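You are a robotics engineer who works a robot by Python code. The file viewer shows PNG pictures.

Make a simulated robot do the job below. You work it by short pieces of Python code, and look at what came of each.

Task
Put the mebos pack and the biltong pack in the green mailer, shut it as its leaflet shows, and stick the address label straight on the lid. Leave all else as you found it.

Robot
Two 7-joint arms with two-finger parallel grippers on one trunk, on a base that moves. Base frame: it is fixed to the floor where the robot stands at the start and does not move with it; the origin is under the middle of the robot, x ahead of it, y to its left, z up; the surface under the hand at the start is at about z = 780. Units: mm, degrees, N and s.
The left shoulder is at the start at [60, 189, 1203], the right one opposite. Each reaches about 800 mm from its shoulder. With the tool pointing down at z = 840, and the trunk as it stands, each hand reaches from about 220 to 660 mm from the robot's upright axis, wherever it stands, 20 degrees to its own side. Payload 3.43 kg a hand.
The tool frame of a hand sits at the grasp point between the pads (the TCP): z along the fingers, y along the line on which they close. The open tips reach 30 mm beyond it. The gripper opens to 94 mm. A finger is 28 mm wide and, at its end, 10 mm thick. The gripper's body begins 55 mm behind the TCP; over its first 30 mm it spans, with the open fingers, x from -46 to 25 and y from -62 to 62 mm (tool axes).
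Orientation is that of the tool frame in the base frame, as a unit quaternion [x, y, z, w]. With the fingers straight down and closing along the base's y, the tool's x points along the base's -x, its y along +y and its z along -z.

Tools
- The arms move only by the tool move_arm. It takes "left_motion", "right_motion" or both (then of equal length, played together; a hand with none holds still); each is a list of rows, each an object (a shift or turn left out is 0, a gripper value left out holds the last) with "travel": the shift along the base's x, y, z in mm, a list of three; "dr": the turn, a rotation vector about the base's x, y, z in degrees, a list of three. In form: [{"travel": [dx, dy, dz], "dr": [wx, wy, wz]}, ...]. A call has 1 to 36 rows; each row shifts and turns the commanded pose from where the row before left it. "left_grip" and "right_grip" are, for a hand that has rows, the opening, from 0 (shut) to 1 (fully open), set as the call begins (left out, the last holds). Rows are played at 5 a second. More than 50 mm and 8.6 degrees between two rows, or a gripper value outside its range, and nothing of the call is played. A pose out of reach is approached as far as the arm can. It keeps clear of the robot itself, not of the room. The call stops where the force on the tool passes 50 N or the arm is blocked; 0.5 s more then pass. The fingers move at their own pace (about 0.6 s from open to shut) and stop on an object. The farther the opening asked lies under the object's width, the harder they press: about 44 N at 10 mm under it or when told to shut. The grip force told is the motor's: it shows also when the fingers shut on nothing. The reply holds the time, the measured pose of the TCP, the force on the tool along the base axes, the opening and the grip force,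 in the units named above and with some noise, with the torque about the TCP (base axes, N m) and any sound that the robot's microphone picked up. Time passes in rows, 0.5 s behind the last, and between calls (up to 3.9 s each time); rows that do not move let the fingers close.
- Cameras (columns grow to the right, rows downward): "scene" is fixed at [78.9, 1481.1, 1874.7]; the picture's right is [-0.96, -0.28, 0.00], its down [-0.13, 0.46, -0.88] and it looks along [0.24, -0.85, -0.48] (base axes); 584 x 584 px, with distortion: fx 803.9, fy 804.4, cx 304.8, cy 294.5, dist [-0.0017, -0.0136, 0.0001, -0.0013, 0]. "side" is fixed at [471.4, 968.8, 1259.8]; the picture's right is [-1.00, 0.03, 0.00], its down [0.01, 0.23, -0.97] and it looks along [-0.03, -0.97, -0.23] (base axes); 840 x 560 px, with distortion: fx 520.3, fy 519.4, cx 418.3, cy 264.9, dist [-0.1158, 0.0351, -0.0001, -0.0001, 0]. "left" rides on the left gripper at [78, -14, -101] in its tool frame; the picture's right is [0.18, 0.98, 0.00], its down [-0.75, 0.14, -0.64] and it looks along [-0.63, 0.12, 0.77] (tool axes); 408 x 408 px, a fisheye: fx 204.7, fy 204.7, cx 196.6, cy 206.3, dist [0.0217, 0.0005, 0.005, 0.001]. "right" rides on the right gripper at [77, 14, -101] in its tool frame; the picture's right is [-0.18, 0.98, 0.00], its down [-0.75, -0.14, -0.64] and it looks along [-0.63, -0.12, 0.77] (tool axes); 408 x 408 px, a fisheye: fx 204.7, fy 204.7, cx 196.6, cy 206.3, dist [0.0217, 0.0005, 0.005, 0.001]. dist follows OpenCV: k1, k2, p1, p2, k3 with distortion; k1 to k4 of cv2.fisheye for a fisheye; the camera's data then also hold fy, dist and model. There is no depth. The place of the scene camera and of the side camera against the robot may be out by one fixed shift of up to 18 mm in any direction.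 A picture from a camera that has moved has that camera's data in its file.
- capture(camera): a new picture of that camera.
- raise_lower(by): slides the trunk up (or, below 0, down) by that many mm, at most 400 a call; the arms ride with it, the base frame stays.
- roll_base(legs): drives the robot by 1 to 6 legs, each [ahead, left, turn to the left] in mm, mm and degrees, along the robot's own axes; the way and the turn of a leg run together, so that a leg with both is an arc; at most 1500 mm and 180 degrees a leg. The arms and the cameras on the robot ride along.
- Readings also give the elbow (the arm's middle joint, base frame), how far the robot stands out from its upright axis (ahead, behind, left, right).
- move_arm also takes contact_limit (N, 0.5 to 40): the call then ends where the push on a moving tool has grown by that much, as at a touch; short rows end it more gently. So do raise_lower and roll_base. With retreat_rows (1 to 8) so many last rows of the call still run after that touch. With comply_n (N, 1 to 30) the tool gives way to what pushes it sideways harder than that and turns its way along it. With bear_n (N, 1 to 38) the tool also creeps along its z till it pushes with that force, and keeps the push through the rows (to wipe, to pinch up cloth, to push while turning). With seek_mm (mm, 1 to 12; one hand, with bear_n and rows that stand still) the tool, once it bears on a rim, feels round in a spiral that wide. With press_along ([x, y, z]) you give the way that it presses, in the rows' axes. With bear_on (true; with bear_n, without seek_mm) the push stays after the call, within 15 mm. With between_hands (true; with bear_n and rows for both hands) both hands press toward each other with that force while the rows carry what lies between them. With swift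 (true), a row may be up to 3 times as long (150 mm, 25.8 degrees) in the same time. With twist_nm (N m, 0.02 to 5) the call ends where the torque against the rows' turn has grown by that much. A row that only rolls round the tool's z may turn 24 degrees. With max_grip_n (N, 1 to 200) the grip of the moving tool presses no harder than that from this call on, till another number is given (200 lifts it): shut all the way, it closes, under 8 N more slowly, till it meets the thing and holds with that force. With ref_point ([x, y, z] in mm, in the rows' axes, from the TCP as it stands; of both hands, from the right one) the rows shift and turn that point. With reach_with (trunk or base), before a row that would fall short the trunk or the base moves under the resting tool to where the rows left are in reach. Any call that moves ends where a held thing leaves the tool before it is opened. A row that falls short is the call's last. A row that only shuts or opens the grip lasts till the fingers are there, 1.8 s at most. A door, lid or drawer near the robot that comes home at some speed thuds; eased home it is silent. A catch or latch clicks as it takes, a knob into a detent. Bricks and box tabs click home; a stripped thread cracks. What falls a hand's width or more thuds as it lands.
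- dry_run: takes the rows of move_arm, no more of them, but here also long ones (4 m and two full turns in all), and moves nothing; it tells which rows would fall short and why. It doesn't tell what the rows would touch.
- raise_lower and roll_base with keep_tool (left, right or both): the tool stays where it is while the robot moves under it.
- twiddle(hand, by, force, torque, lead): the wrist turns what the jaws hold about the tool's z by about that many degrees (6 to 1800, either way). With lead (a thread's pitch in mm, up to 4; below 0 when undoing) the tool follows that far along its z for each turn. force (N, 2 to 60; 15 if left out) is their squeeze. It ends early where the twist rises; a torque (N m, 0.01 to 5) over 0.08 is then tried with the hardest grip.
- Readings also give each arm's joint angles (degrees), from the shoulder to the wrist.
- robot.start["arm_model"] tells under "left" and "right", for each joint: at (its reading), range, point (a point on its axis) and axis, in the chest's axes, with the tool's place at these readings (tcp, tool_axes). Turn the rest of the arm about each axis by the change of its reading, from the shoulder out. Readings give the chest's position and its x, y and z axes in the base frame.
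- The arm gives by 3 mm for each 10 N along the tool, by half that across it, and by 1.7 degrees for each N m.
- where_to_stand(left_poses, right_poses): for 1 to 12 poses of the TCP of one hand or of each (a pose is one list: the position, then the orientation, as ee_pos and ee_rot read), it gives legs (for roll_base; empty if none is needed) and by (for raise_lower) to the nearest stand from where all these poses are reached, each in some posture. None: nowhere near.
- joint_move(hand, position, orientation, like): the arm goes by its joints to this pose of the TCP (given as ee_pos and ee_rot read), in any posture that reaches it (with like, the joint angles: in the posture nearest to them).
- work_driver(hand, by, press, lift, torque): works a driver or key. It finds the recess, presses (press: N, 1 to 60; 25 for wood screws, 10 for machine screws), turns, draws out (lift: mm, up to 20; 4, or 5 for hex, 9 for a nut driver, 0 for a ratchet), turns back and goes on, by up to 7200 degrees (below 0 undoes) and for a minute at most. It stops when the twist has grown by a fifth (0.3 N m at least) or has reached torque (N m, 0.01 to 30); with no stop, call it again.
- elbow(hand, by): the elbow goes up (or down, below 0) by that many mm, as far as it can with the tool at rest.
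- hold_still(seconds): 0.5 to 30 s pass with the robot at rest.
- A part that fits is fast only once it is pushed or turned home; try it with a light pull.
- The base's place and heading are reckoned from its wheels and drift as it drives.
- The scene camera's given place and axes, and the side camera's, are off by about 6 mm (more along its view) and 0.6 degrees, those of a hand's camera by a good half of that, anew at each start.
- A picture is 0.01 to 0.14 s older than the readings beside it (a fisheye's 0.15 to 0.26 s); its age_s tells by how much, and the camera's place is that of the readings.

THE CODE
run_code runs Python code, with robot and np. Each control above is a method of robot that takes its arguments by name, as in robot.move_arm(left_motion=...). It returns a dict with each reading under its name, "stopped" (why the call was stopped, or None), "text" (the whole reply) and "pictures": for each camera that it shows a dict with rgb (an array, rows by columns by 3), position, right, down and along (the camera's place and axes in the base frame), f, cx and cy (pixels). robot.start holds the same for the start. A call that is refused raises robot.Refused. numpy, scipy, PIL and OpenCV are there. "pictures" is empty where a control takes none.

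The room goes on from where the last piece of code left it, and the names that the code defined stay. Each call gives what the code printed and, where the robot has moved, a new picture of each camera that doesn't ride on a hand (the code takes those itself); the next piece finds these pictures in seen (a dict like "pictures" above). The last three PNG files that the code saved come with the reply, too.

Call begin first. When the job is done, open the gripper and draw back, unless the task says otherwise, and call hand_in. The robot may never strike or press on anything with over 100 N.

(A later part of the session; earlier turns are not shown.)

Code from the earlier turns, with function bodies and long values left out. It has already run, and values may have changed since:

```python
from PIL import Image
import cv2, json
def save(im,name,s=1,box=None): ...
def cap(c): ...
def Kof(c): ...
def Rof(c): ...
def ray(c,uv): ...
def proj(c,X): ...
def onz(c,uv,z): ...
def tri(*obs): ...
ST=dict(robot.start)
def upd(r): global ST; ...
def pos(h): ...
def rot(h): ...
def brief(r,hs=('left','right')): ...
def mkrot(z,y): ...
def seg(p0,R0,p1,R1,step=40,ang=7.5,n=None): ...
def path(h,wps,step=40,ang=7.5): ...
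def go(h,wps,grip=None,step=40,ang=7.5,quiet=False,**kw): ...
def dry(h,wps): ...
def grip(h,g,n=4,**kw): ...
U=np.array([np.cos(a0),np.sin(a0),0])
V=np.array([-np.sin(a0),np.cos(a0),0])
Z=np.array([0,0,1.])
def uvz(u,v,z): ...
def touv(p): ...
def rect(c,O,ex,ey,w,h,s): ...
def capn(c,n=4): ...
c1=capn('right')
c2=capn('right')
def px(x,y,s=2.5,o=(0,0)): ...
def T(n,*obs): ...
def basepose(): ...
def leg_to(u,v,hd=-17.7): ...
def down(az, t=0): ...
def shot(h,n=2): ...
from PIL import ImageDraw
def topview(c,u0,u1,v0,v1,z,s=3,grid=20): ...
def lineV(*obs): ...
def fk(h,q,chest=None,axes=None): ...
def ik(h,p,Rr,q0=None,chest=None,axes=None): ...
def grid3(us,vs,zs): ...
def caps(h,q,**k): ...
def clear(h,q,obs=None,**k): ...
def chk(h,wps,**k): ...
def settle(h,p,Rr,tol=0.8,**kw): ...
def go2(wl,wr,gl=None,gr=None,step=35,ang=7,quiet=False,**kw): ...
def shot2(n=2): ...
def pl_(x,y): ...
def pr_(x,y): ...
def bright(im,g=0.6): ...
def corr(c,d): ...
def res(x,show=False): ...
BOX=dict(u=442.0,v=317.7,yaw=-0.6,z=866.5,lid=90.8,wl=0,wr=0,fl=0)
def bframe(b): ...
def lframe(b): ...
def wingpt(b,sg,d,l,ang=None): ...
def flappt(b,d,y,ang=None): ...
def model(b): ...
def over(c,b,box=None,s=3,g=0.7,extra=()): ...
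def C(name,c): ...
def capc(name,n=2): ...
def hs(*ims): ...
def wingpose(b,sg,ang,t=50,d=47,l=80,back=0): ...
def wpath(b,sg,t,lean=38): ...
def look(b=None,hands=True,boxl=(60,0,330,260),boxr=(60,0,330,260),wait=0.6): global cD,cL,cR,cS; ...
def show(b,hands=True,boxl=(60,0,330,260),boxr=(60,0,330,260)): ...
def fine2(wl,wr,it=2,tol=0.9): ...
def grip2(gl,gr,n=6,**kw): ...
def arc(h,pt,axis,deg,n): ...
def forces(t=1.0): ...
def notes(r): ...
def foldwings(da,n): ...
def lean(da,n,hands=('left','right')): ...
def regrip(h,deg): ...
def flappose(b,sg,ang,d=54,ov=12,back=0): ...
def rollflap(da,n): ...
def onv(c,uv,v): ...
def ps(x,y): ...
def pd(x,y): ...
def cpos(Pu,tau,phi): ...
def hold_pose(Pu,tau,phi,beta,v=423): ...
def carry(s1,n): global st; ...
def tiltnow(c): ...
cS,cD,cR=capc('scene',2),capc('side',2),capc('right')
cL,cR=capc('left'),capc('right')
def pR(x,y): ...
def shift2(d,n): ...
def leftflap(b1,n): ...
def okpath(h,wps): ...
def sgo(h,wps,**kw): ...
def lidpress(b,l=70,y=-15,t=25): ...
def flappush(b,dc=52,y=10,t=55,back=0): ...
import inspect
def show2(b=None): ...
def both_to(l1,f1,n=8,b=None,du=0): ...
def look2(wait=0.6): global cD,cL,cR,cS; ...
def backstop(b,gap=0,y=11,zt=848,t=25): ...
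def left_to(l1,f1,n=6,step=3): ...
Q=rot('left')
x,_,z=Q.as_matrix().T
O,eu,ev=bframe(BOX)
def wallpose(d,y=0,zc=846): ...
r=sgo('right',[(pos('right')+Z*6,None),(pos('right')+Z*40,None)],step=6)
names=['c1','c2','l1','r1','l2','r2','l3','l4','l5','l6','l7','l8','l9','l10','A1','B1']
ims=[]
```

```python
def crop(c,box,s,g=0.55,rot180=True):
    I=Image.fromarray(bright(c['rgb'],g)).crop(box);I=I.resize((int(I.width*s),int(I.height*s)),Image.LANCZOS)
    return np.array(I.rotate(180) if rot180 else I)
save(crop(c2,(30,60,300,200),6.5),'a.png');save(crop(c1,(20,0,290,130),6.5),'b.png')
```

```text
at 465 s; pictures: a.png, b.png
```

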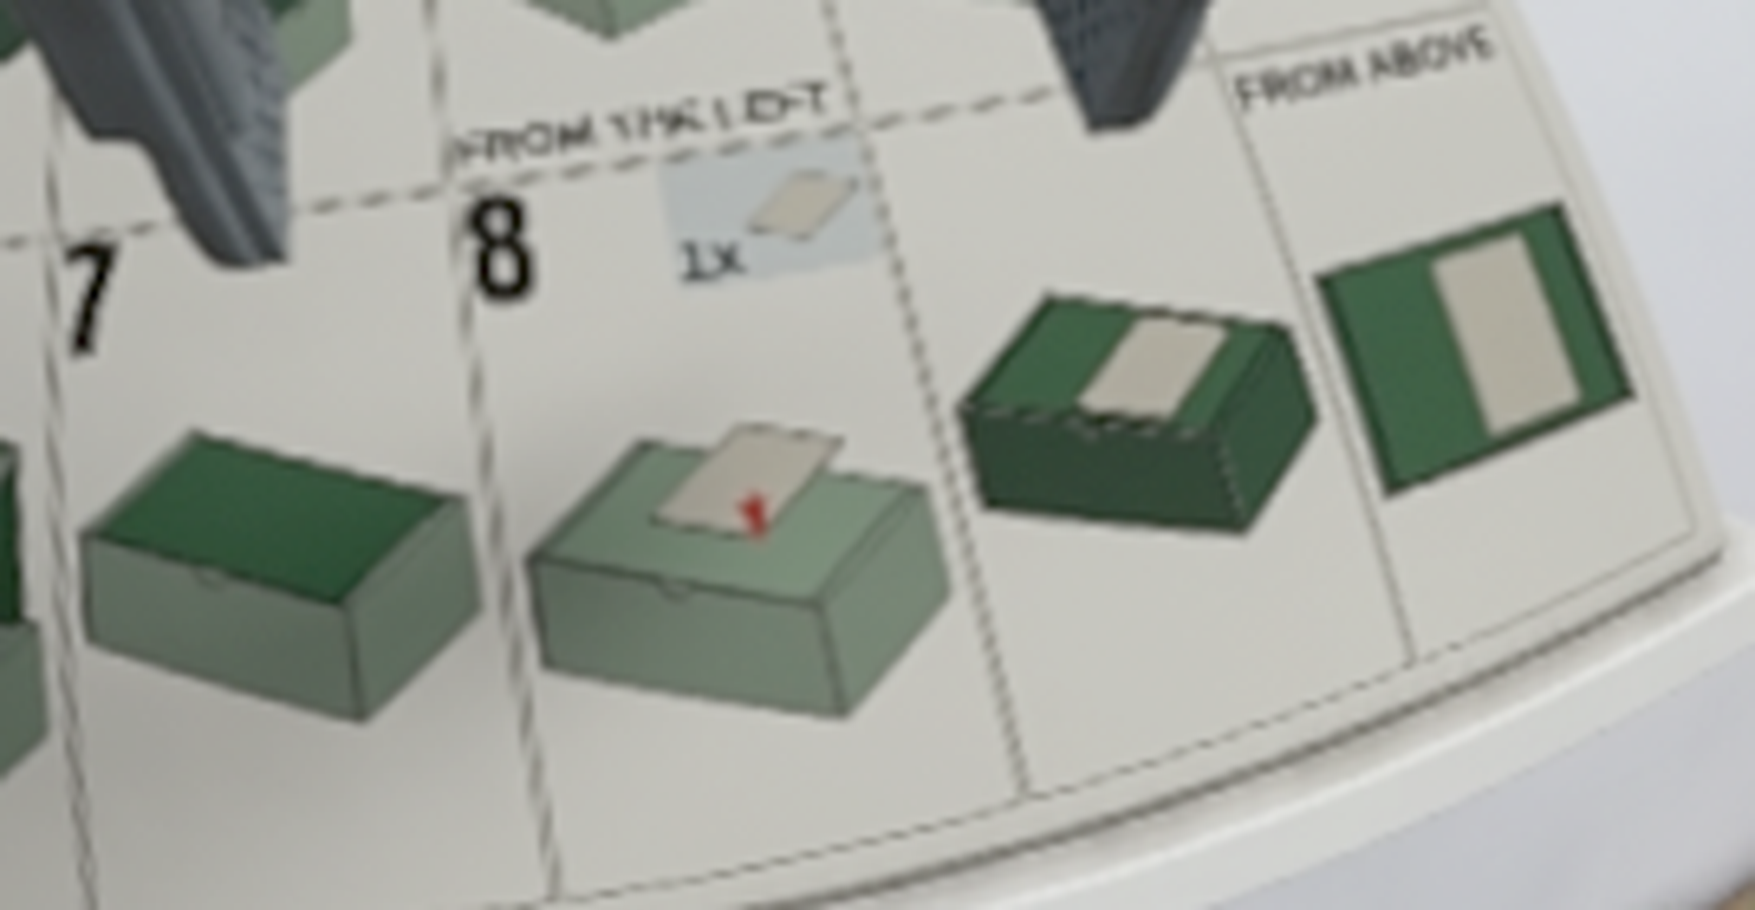

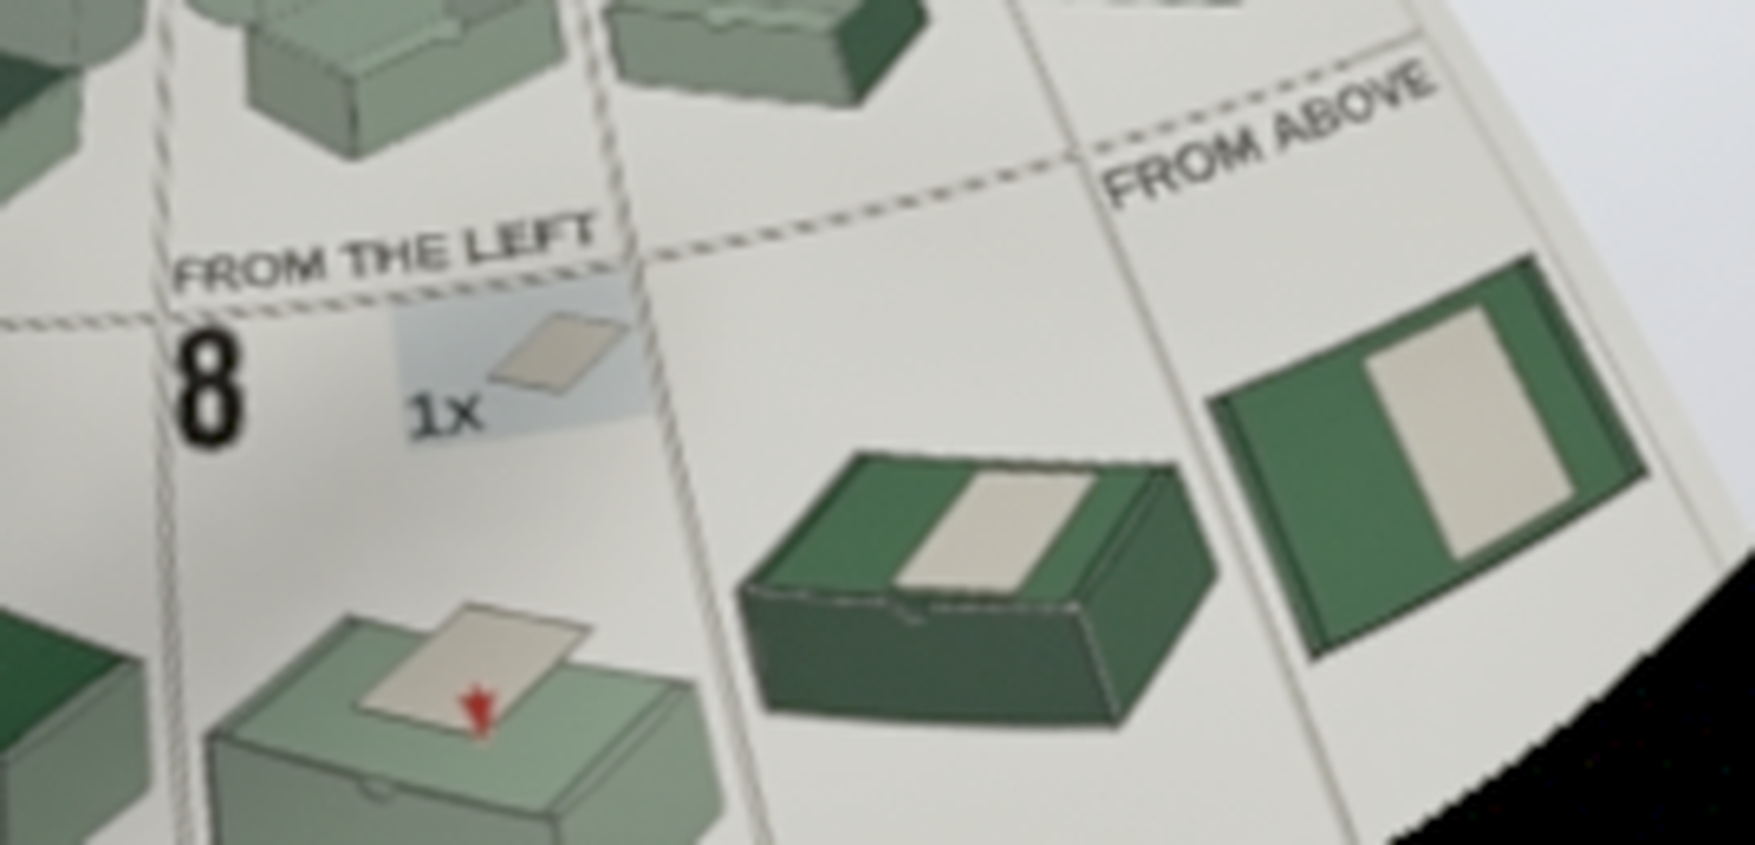

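```python
def unc(x,y): return (290-(x+.5)/6.5-.5,130-(y+.5)/6.5-.5)
def rr(c,pts):
    out=[]
    for x,y in pts:
        d=ray(c,unc(x,y)); d=d[1] if isinstance(d,tuple) else d
        out.append([d@c['right']/(d@c['along']),d@c['down']/(d@c['along'])])
    return np.float32(out)
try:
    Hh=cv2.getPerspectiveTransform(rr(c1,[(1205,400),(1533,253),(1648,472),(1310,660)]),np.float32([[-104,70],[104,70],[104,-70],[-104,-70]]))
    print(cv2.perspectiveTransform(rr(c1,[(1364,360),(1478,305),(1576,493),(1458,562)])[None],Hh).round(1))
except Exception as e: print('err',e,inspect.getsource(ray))
def lev(p,sg=1,yaw=0):
    f=np.cos(np.radians(yaw))*U+np.sin(np.radians(yaw))*V
    return mkrot(f*np.cos(np.radians(p))-Z*np.sin(np.radians(p)),sg*Z)
ch=np.array(ST['chest position'])
for du,dv,dz in ((0,0,0),(-100,0,0),(-100,-60,0),(-100,0,-80),(-150,-40,-100)):
  for sg in (1,-1):
    out=[]
    for P,pp in (((290,111,857),0),((320,111,900),0),((320,302,890),10)):
        q,e=ik('right',uvz(*P),lev(pp,sg),q0=[0,60,40,90,0,-70,-90*sg],chest=ch+du*U+dv*V+dz*Z)
        out.append((q.round(0).astype(int).tolist(),round(e,1)))
    print((du,dv,dz),sg,out)
print(ST['right_joint angles'],ST['left_joint angles'])
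```

```text
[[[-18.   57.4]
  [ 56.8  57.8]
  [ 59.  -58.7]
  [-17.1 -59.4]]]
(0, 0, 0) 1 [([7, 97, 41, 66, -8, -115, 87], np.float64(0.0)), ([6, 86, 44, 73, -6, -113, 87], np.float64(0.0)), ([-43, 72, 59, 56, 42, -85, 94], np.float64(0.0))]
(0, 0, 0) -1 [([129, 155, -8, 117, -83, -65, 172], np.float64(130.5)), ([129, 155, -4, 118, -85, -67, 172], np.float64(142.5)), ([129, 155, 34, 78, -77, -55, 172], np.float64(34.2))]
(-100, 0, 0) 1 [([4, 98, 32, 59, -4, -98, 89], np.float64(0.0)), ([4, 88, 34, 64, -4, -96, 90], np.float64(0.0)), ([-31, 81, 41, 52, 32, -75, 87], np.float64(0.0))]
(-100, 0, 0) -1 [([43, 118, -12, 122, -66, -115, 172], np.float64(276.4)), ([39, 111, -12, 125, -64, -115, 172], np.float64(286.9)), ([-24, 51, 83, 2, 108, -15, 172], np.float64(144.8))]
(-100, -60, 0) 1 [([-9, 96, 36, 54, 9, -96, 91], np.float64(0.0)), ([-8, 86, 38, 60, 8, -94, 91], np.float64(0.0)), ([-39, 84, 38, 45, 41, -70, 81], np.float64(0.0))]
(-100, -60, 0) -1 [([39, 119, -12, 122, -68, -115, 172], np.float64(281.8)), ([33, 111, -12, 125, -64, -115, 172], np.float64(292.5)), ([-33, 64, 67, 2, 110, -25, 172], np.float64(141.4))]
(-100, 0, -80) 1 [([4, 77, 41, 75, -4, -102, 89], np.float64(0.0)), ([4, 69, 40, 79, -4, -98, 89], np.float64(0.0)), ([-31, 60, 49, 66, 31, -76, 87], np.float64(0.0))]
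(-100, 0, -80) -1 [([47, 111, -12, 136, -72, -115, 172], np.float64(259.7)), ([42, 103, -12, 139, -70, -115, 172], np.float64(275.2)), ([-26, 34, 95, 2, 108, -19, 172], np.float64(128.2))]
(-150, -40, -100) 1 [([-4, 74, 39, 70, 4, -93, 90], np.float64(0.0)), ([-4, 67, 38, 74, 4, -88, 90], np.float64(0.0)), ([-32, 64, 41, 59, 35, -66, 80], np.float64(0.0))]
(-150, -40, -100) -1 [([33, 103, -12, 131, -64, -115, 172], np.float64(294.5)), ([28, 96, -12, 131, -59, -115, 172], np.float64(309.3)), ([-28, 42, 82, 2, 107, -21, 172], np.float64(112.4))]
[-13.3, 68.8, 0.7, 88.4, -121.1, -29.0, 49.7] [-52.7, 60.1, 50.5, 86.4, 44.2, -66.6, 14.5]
at 465 s; pictures: none, as the robot has not moved
```

```python
r=sgo('left',[(uvz(260,440,960),down(-5,50)),(uvz(330,470,1040),down(-15,30))])
r=sgo('right',[(uvz(365,300,1000),None),(uvz(370,200,1040),None)])
b=basepose();bu=touv([b[0],b[1],0]);print(bu,b)
r=leg_to(bu[0]-80,bu[1]-20)
r=upd(robot.raise_lower(by=-40));brief(r)
print(touv(pos('left')),touv(pos('right')),ST['chest position'])
```

```text
[-127.  321.    0.] [-23.4 344.4 -17.7]
base uv [-207.1  299.1    0. ] -18.0 None []
stopped=None t=472.2
 left p=[375.2, 352.6, 1003.0] z=[0.42, -0.27, -0.87] y=[0.54, 0.84, 0.0] F=[-0.2, -0.2, -0.2] M=[0.02, 0.01, 0.0] w=0.1 g=29.8 j=[-2.0, 24.9, 31.4, 114.1, -17.9, -21.0, 5.7]
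 right p=[332.1, 81.4, 1001.5] z=[0.13, 0.41, -0.9] y=[-0.95, 0.31, 0.0] F=[0.3, 0.4, -0.5] M=[-0.02, -0.03, -0.01] w=0.1 g=27.8 j=[2.4, 53.2, -1.3, 98.2, -137.6, -39.2, 52.5]
[ 250.2  450.  1003. ] [ 291.6  178.5 1001.5] [-105.1, 348.3, 1239.4]
at 472 s; pictures: scene, side
```

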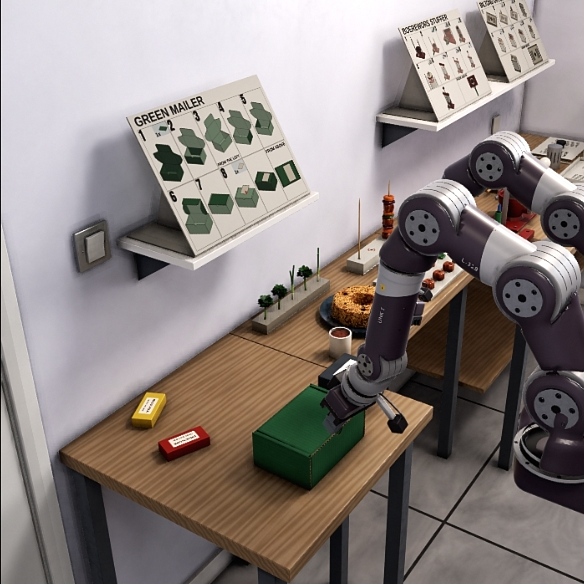

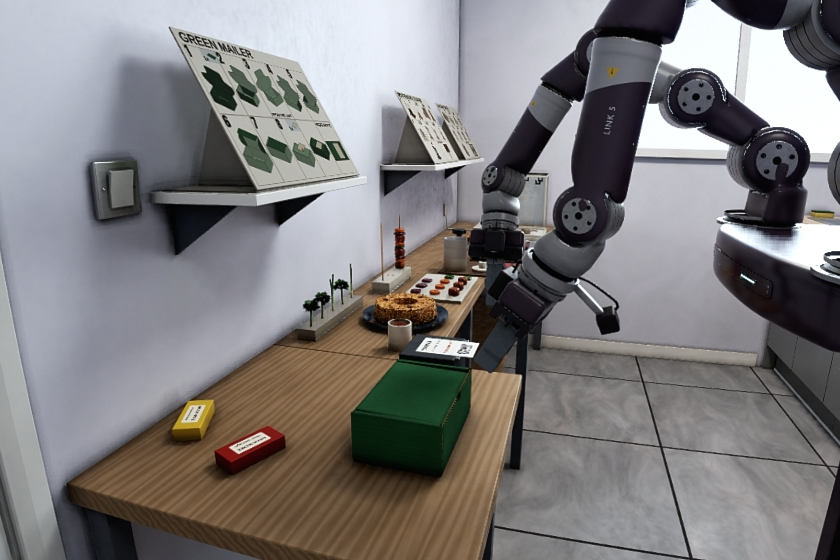

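```python
Q=down(0,15);p=uvz(330,111,1000)
q,e=ik('right',p,Q,q0=[0,40,35,100,0,-20,0]);print(q,e)
r=upd(robot.joint_move(hand='right',position=p.tolist(),orientation=Q.as_quat().tolist(),like=q.tolist()));brief(r,('right',))
r=sgo('right',[(uvz(440,111,950),down(0,15))],grip=0.6)
upd(robot.hold_still(seconds=0.6));T1=capc('right',3)
r=sgo('right',[(uvz(400,170,950),down(0,25))])
upd(robot.hold_still(seconds=0.6));T2=capc('right',3)
save(hs(topview(T1,300,490,30,200,857,4),topview(T2,300,490,30,200,857,4)),'a.png')
save(hs(over(T1,BOX,None,2.2),over(T2,BOX,None,2.2)),'b.png')
```

```text
[-0.2 39.3 20.9 88.6 -0.  16.2  0. ] 0.0023352204786030117
stopped=None t=475.3
 right p=[349.3, 4.2, 1002.5] z=[0.25, -0.08, -0.97] y=[0.31, 0.95, 0.01] F=[0.4, 1.4, 0.9] M=[0.02, 0.07, 0.0] w=0.1 g=27.3 j=[-0.2, 41.7, 13.3, 94.2, 0.7, 15.6, -0.4]
at 480 s; pictures: scene, side, a.png, b.png
```

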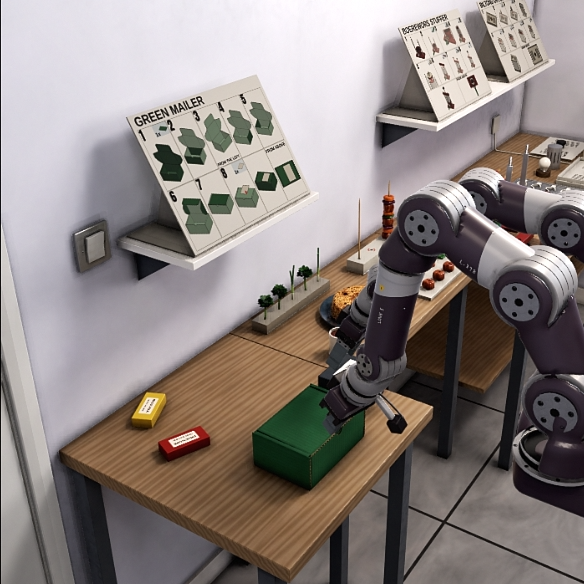

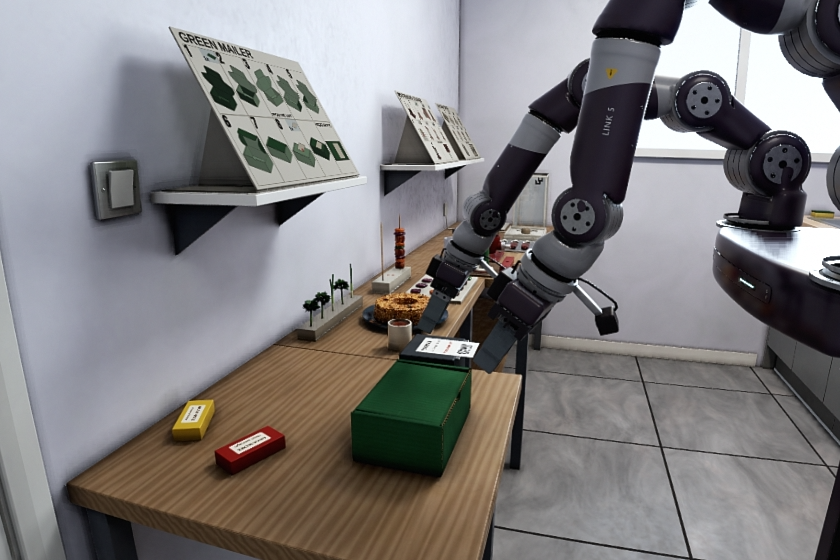

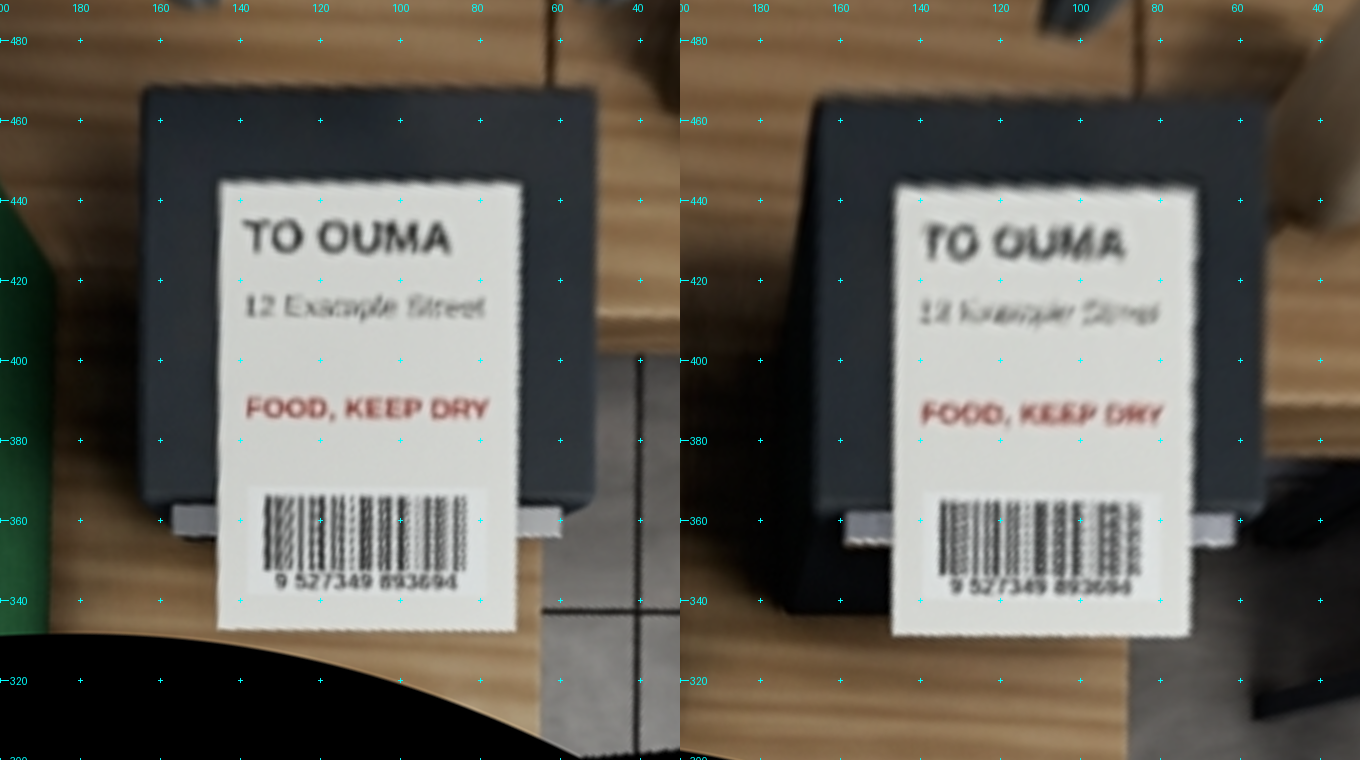

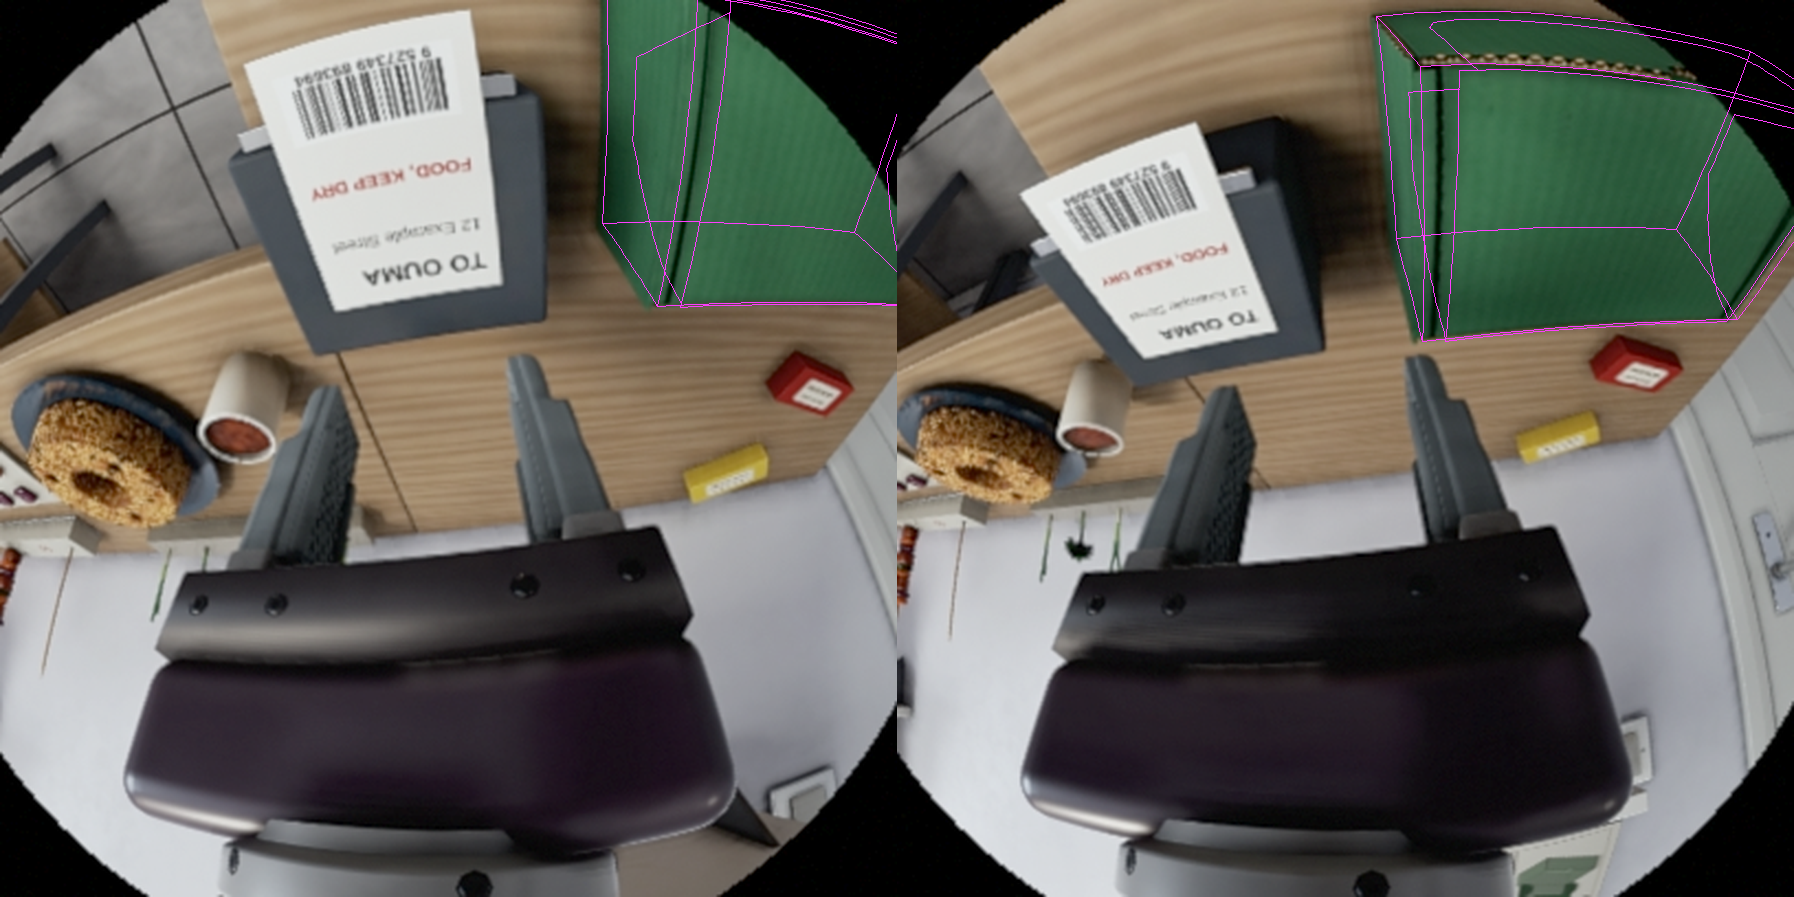

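```python
w=[(uvz(330,130,970),down(0,45)),(uvz(280,108.5,940),lev(20)),(uvz(275,108.5,900),lev(0)),(uvz(280,108.5,854),lev(0))]
r=sgo('right',w,grip=0.27);brief(r,('right',))
r=sgo('left',[(uvz(370,290,990),down(-75,35))],grip=0.0);brief(r,('left',))
LB=[np.array([uvz(332.3,146.2,854),uvz(446,145.7,854),uvz(445.5,69.7,854),uvz(331.8,70.2,854),uvz(332.3,146.2,854)])]
def look3(extra=None,boxS=(300,335,430,420),boxD=(395,310,555,410),wait=0.6,boxl=(40,0,340,290),boxr=(40,0,340,290),b=None):
    global cS,cD,cL,cR
    extra=LB if extra is None else extra
    upd(robot.hold_still(seconds=wait));cS,cD=capc('scene',1),capc('side',2);cL,cR=capc('left'),capc('right')
    save(hs(over(cS,b,boxS,6,extra=extra),over(cD,b,boxD,6,extra=extra)),'a.png')
    save(hs(over(cL,b,boxl,3,extra=extra),over(cR,b,boxr,3,extra=extra)),'b.png')
look3()
```

```text
DRY: right hand would fall short: row 2, 3, 4, 5, 6, 7, 8, 9, 10, 11, 12, 13 (row 2: joint 3 at its end (1 is at the shoulder); short by 26.0 mm and 6.0 degrees; another posture of the arm reaches the last pose; with reach_with the robot looks for a place from which the rows are in reach)
Traceback (most recent call last):
  File "code92", line 2, in <module>
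    r=sgo('right',w,grip=0.27);brief(r,('right',))
  File "code61", line 7, in sgo
    if not okpath(h,wps): raise RuntimeError('not in reach')
                          ^^^^^^^^^^^^^^^^^^^^^^^^^^^^^^^^^^
RuntimeError: not in reach
at 480 s; pictures: scene, side
```

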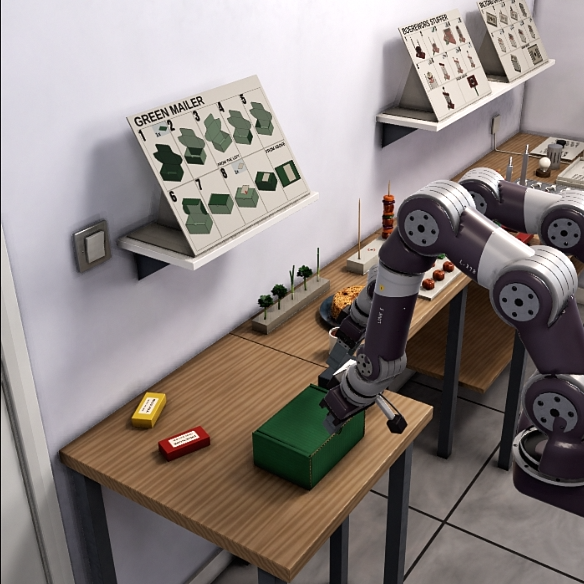

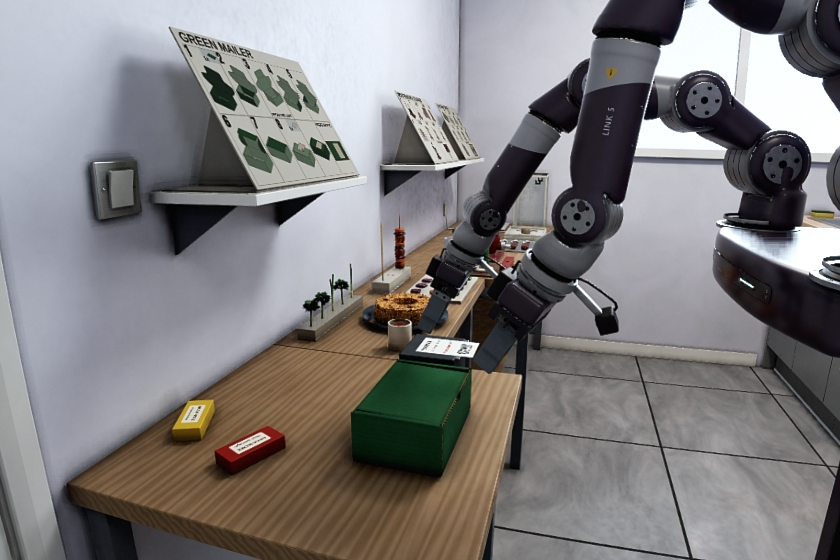

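```python
print(ST['right_joint angles'])
p=uvz(300,108.5,980);Q=down(0,55)
q,e=ik('right',p,Q,q0=[0,50,35,90,0,-40,0]);print(q,e)
r=sgo('right',[(uvz(390,130,1010),None)])
r=upd(robot.joint_move(hand='right',position=p.tolist(),orientation=Q.as_quat().tolist(),like=q.tolist()));brief(r,('right',))
w=[(uvz(280,108.5,950),lev(20)),(uvz(275,108.5,900),lev(0)),(uvz(280,108.5,854),lev(0))]
r=sgo('right',w,grip=0.27);brief(r,('right',))
LB=[np.array([uvz(332.3,146.2,854),uvz(446,145.7,854),uvz(445.5,69.7,854),uvz(331.8,70.2,854),uvz(332.3,146.2,854)])]
def look3(extra=None,boxS=(300,335,430,420),boxD=(395,310,555,410),wait=0.6,boxl=(40,0,340,290),boxr=(40,0,340,290),b=None):
    global cS,cD,cL,cR
    extra=LB if extra is None else extra
    upd(robot.hold_still(seconds=wait));cS,cD=capc('scene',1),capc('side',2);cL,cR=capc('left'),capc('right')
    save(hs(over(cS,b,boxS,6,extra=extra),over(cD,b,boxD,6,extra=extra)),'a.png')
    save(hs(over(cL,b,boxl,3,extra=extra),over(cR,b,boxr,3,extra=extra)),'b.png')
look3()
```

```text
[-7.7, 53.7, 16.6, 77.4, -21.9, 8.1, 28.5]
[  0.2  34.9  41.1 105.6  -0.4 -56.7  -0. ] 0.001003827964822058
stopped=None t=483.5
 right p=[318.4, 12.7, 980.1] z=[0.78, -0.25, -0.57] y=[0.3, 0.95, 0.0] F=[-0.8, 0.6, 0.4] M=[0.01, 0.01, 0.0] w=57.0 g=0.1 j=[0.3, 36.2, 37.1, 109.2, -0.6, -57.5, 0.0]
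stopped=None t=487.6
 right p=[297.3, 17.3, 855.4] z=[0.95, -0.31, 0.0] y=[-0.0, 0.0, 1.0] F=[0.1, -0.4, 0.2] M=[0.02, -0.01, 0.01] w=25.1 g=0.0 j=[0.5, 82.0, 46.7, 67.0, -0.5, -105.8, 89.8]
 # right joints allow a turn about the tool's z of: [80.0, -260.0]
at 488 s; pictures: scene, side, a.png, b.png
```

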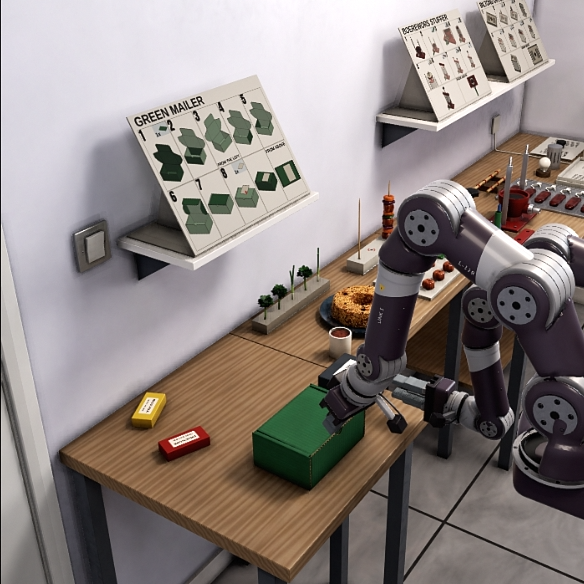

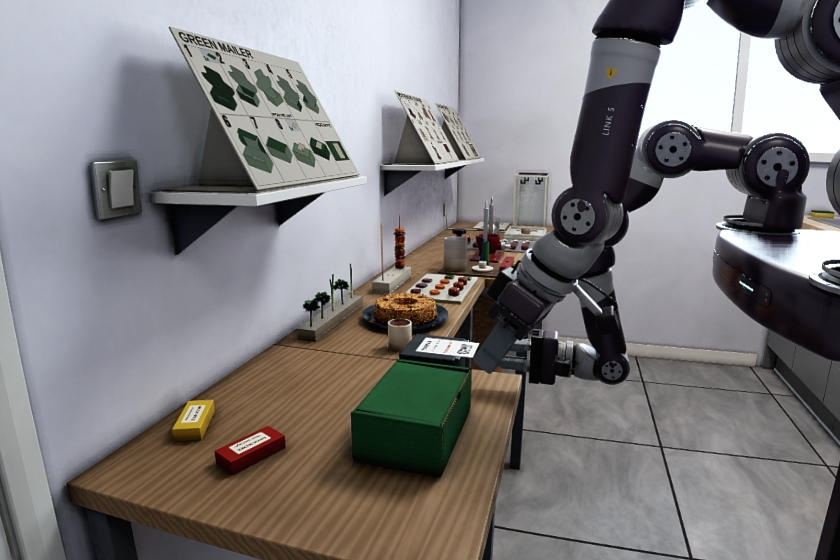

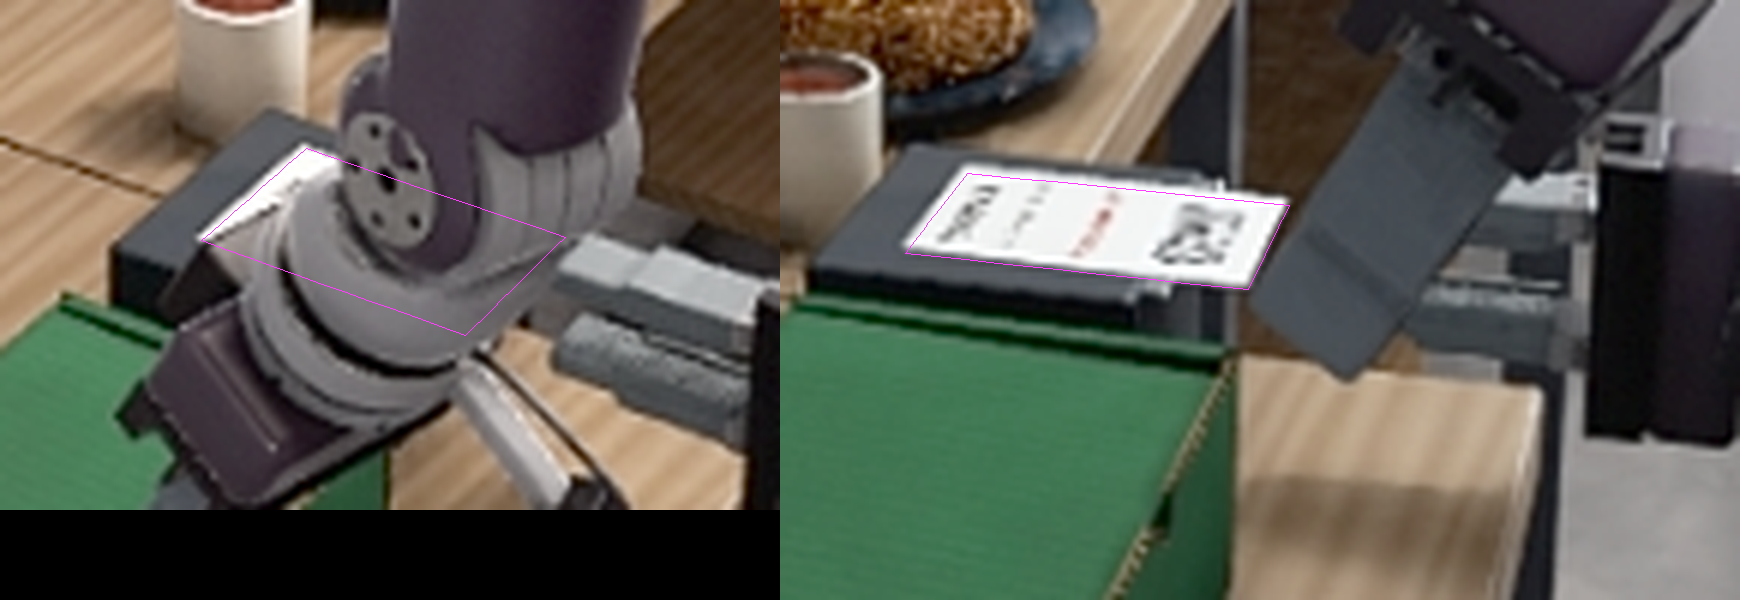

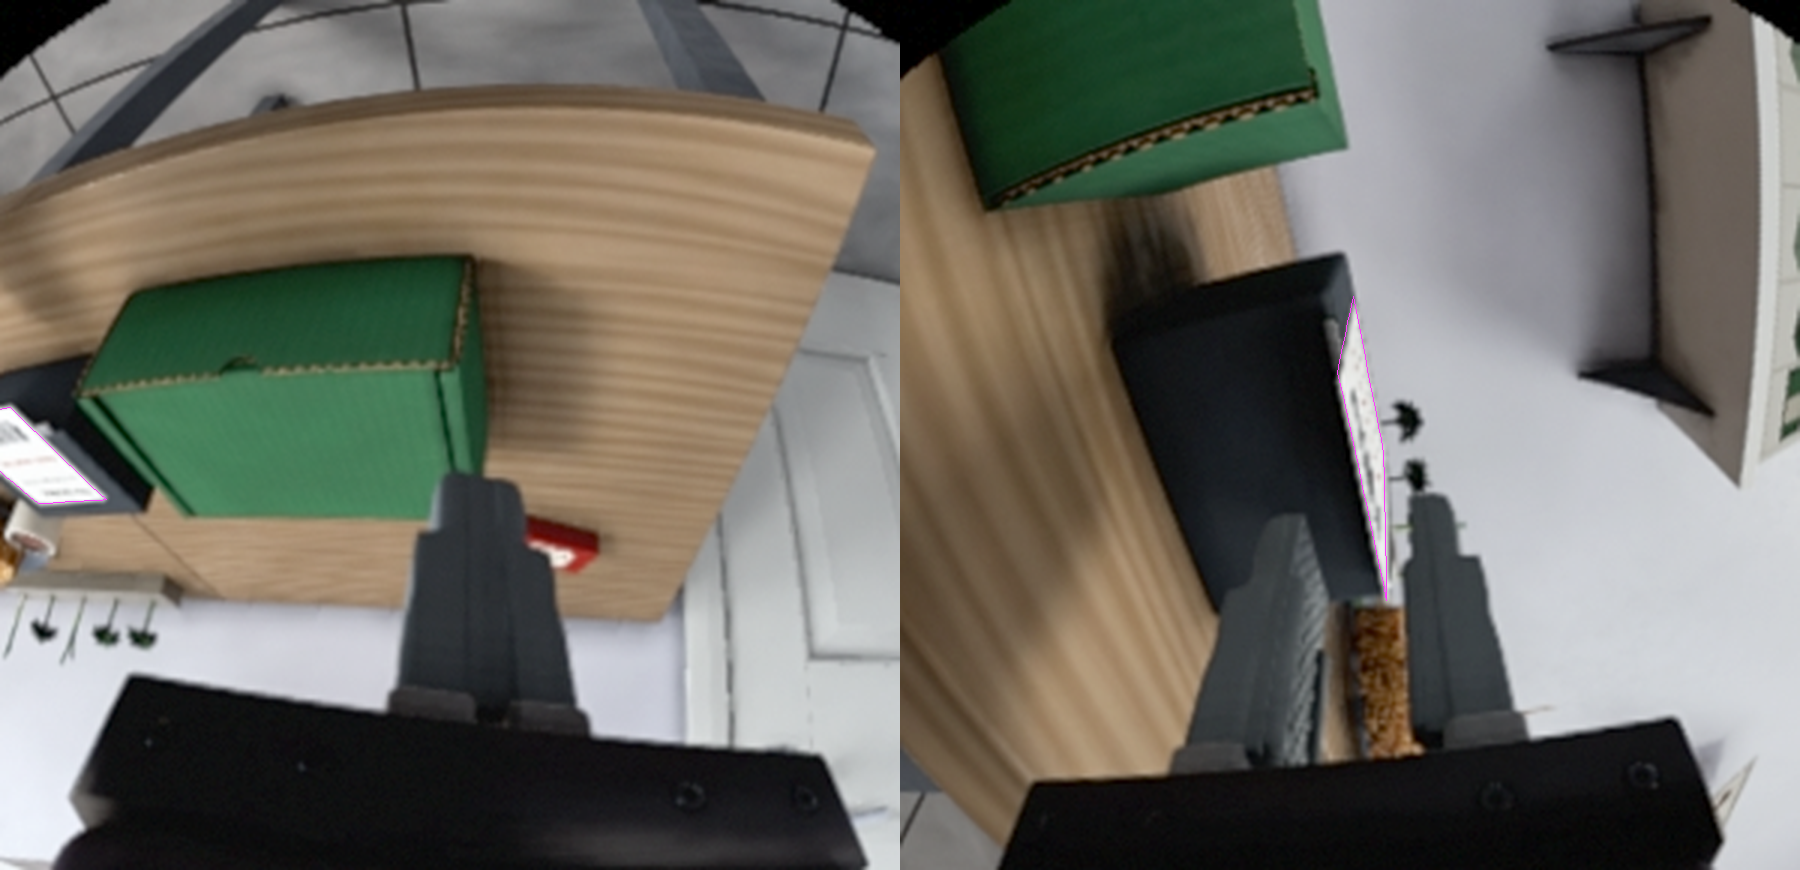

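```python
r=sgo('left',[(uvz(420,370,990),down(-60,30))]);brief(r,('left',))
r=sgo('right',[(uvz(300,108.2,854.3),lev(0))],step=15)
r=sgo('right',[(uvz(317,108.2,854.3),lev(0))],step=5,contact_limit=2.5);brief(r,('right',))
print(touv(pos('right')))
look3()
```

```text
stopped=None t=490.2
 left p=[512.4, 227.9, 990.0] z=[0.11, -0.49, -0.87] y=[0.98, 0.21, 0.0] F=[-0.2, 0.0, -0.1] M=[0.01, 0.01, -0.01] w=0.1 g=29.8 j=[-2.7, 70.9, -12.6, 78.6, -133.2, -35.1, 85.6]
 # left joints allow a turn about the tool's z of: [260.0, -80.0]
stopped=None t=492.0
 right p=[335.1, 7.3, 852.5] z=[0.95, -0.3, -0.0] y=[0.0, 0.0, 1.0] F=[-0.7, 0.1, -0.7] M=[-0.01, 0.0, 0.05] w=25.1 g=0.1 j=[0.7, 85.3, 41.6, 61.5, -1.3, -98.4, 89.7]
 # right joints allow a turn about the tool's z of: [80.0, -260.0]
[317.  108.8 852.5]
at 493 s; pictures: scene, side, a.png, b.png
```

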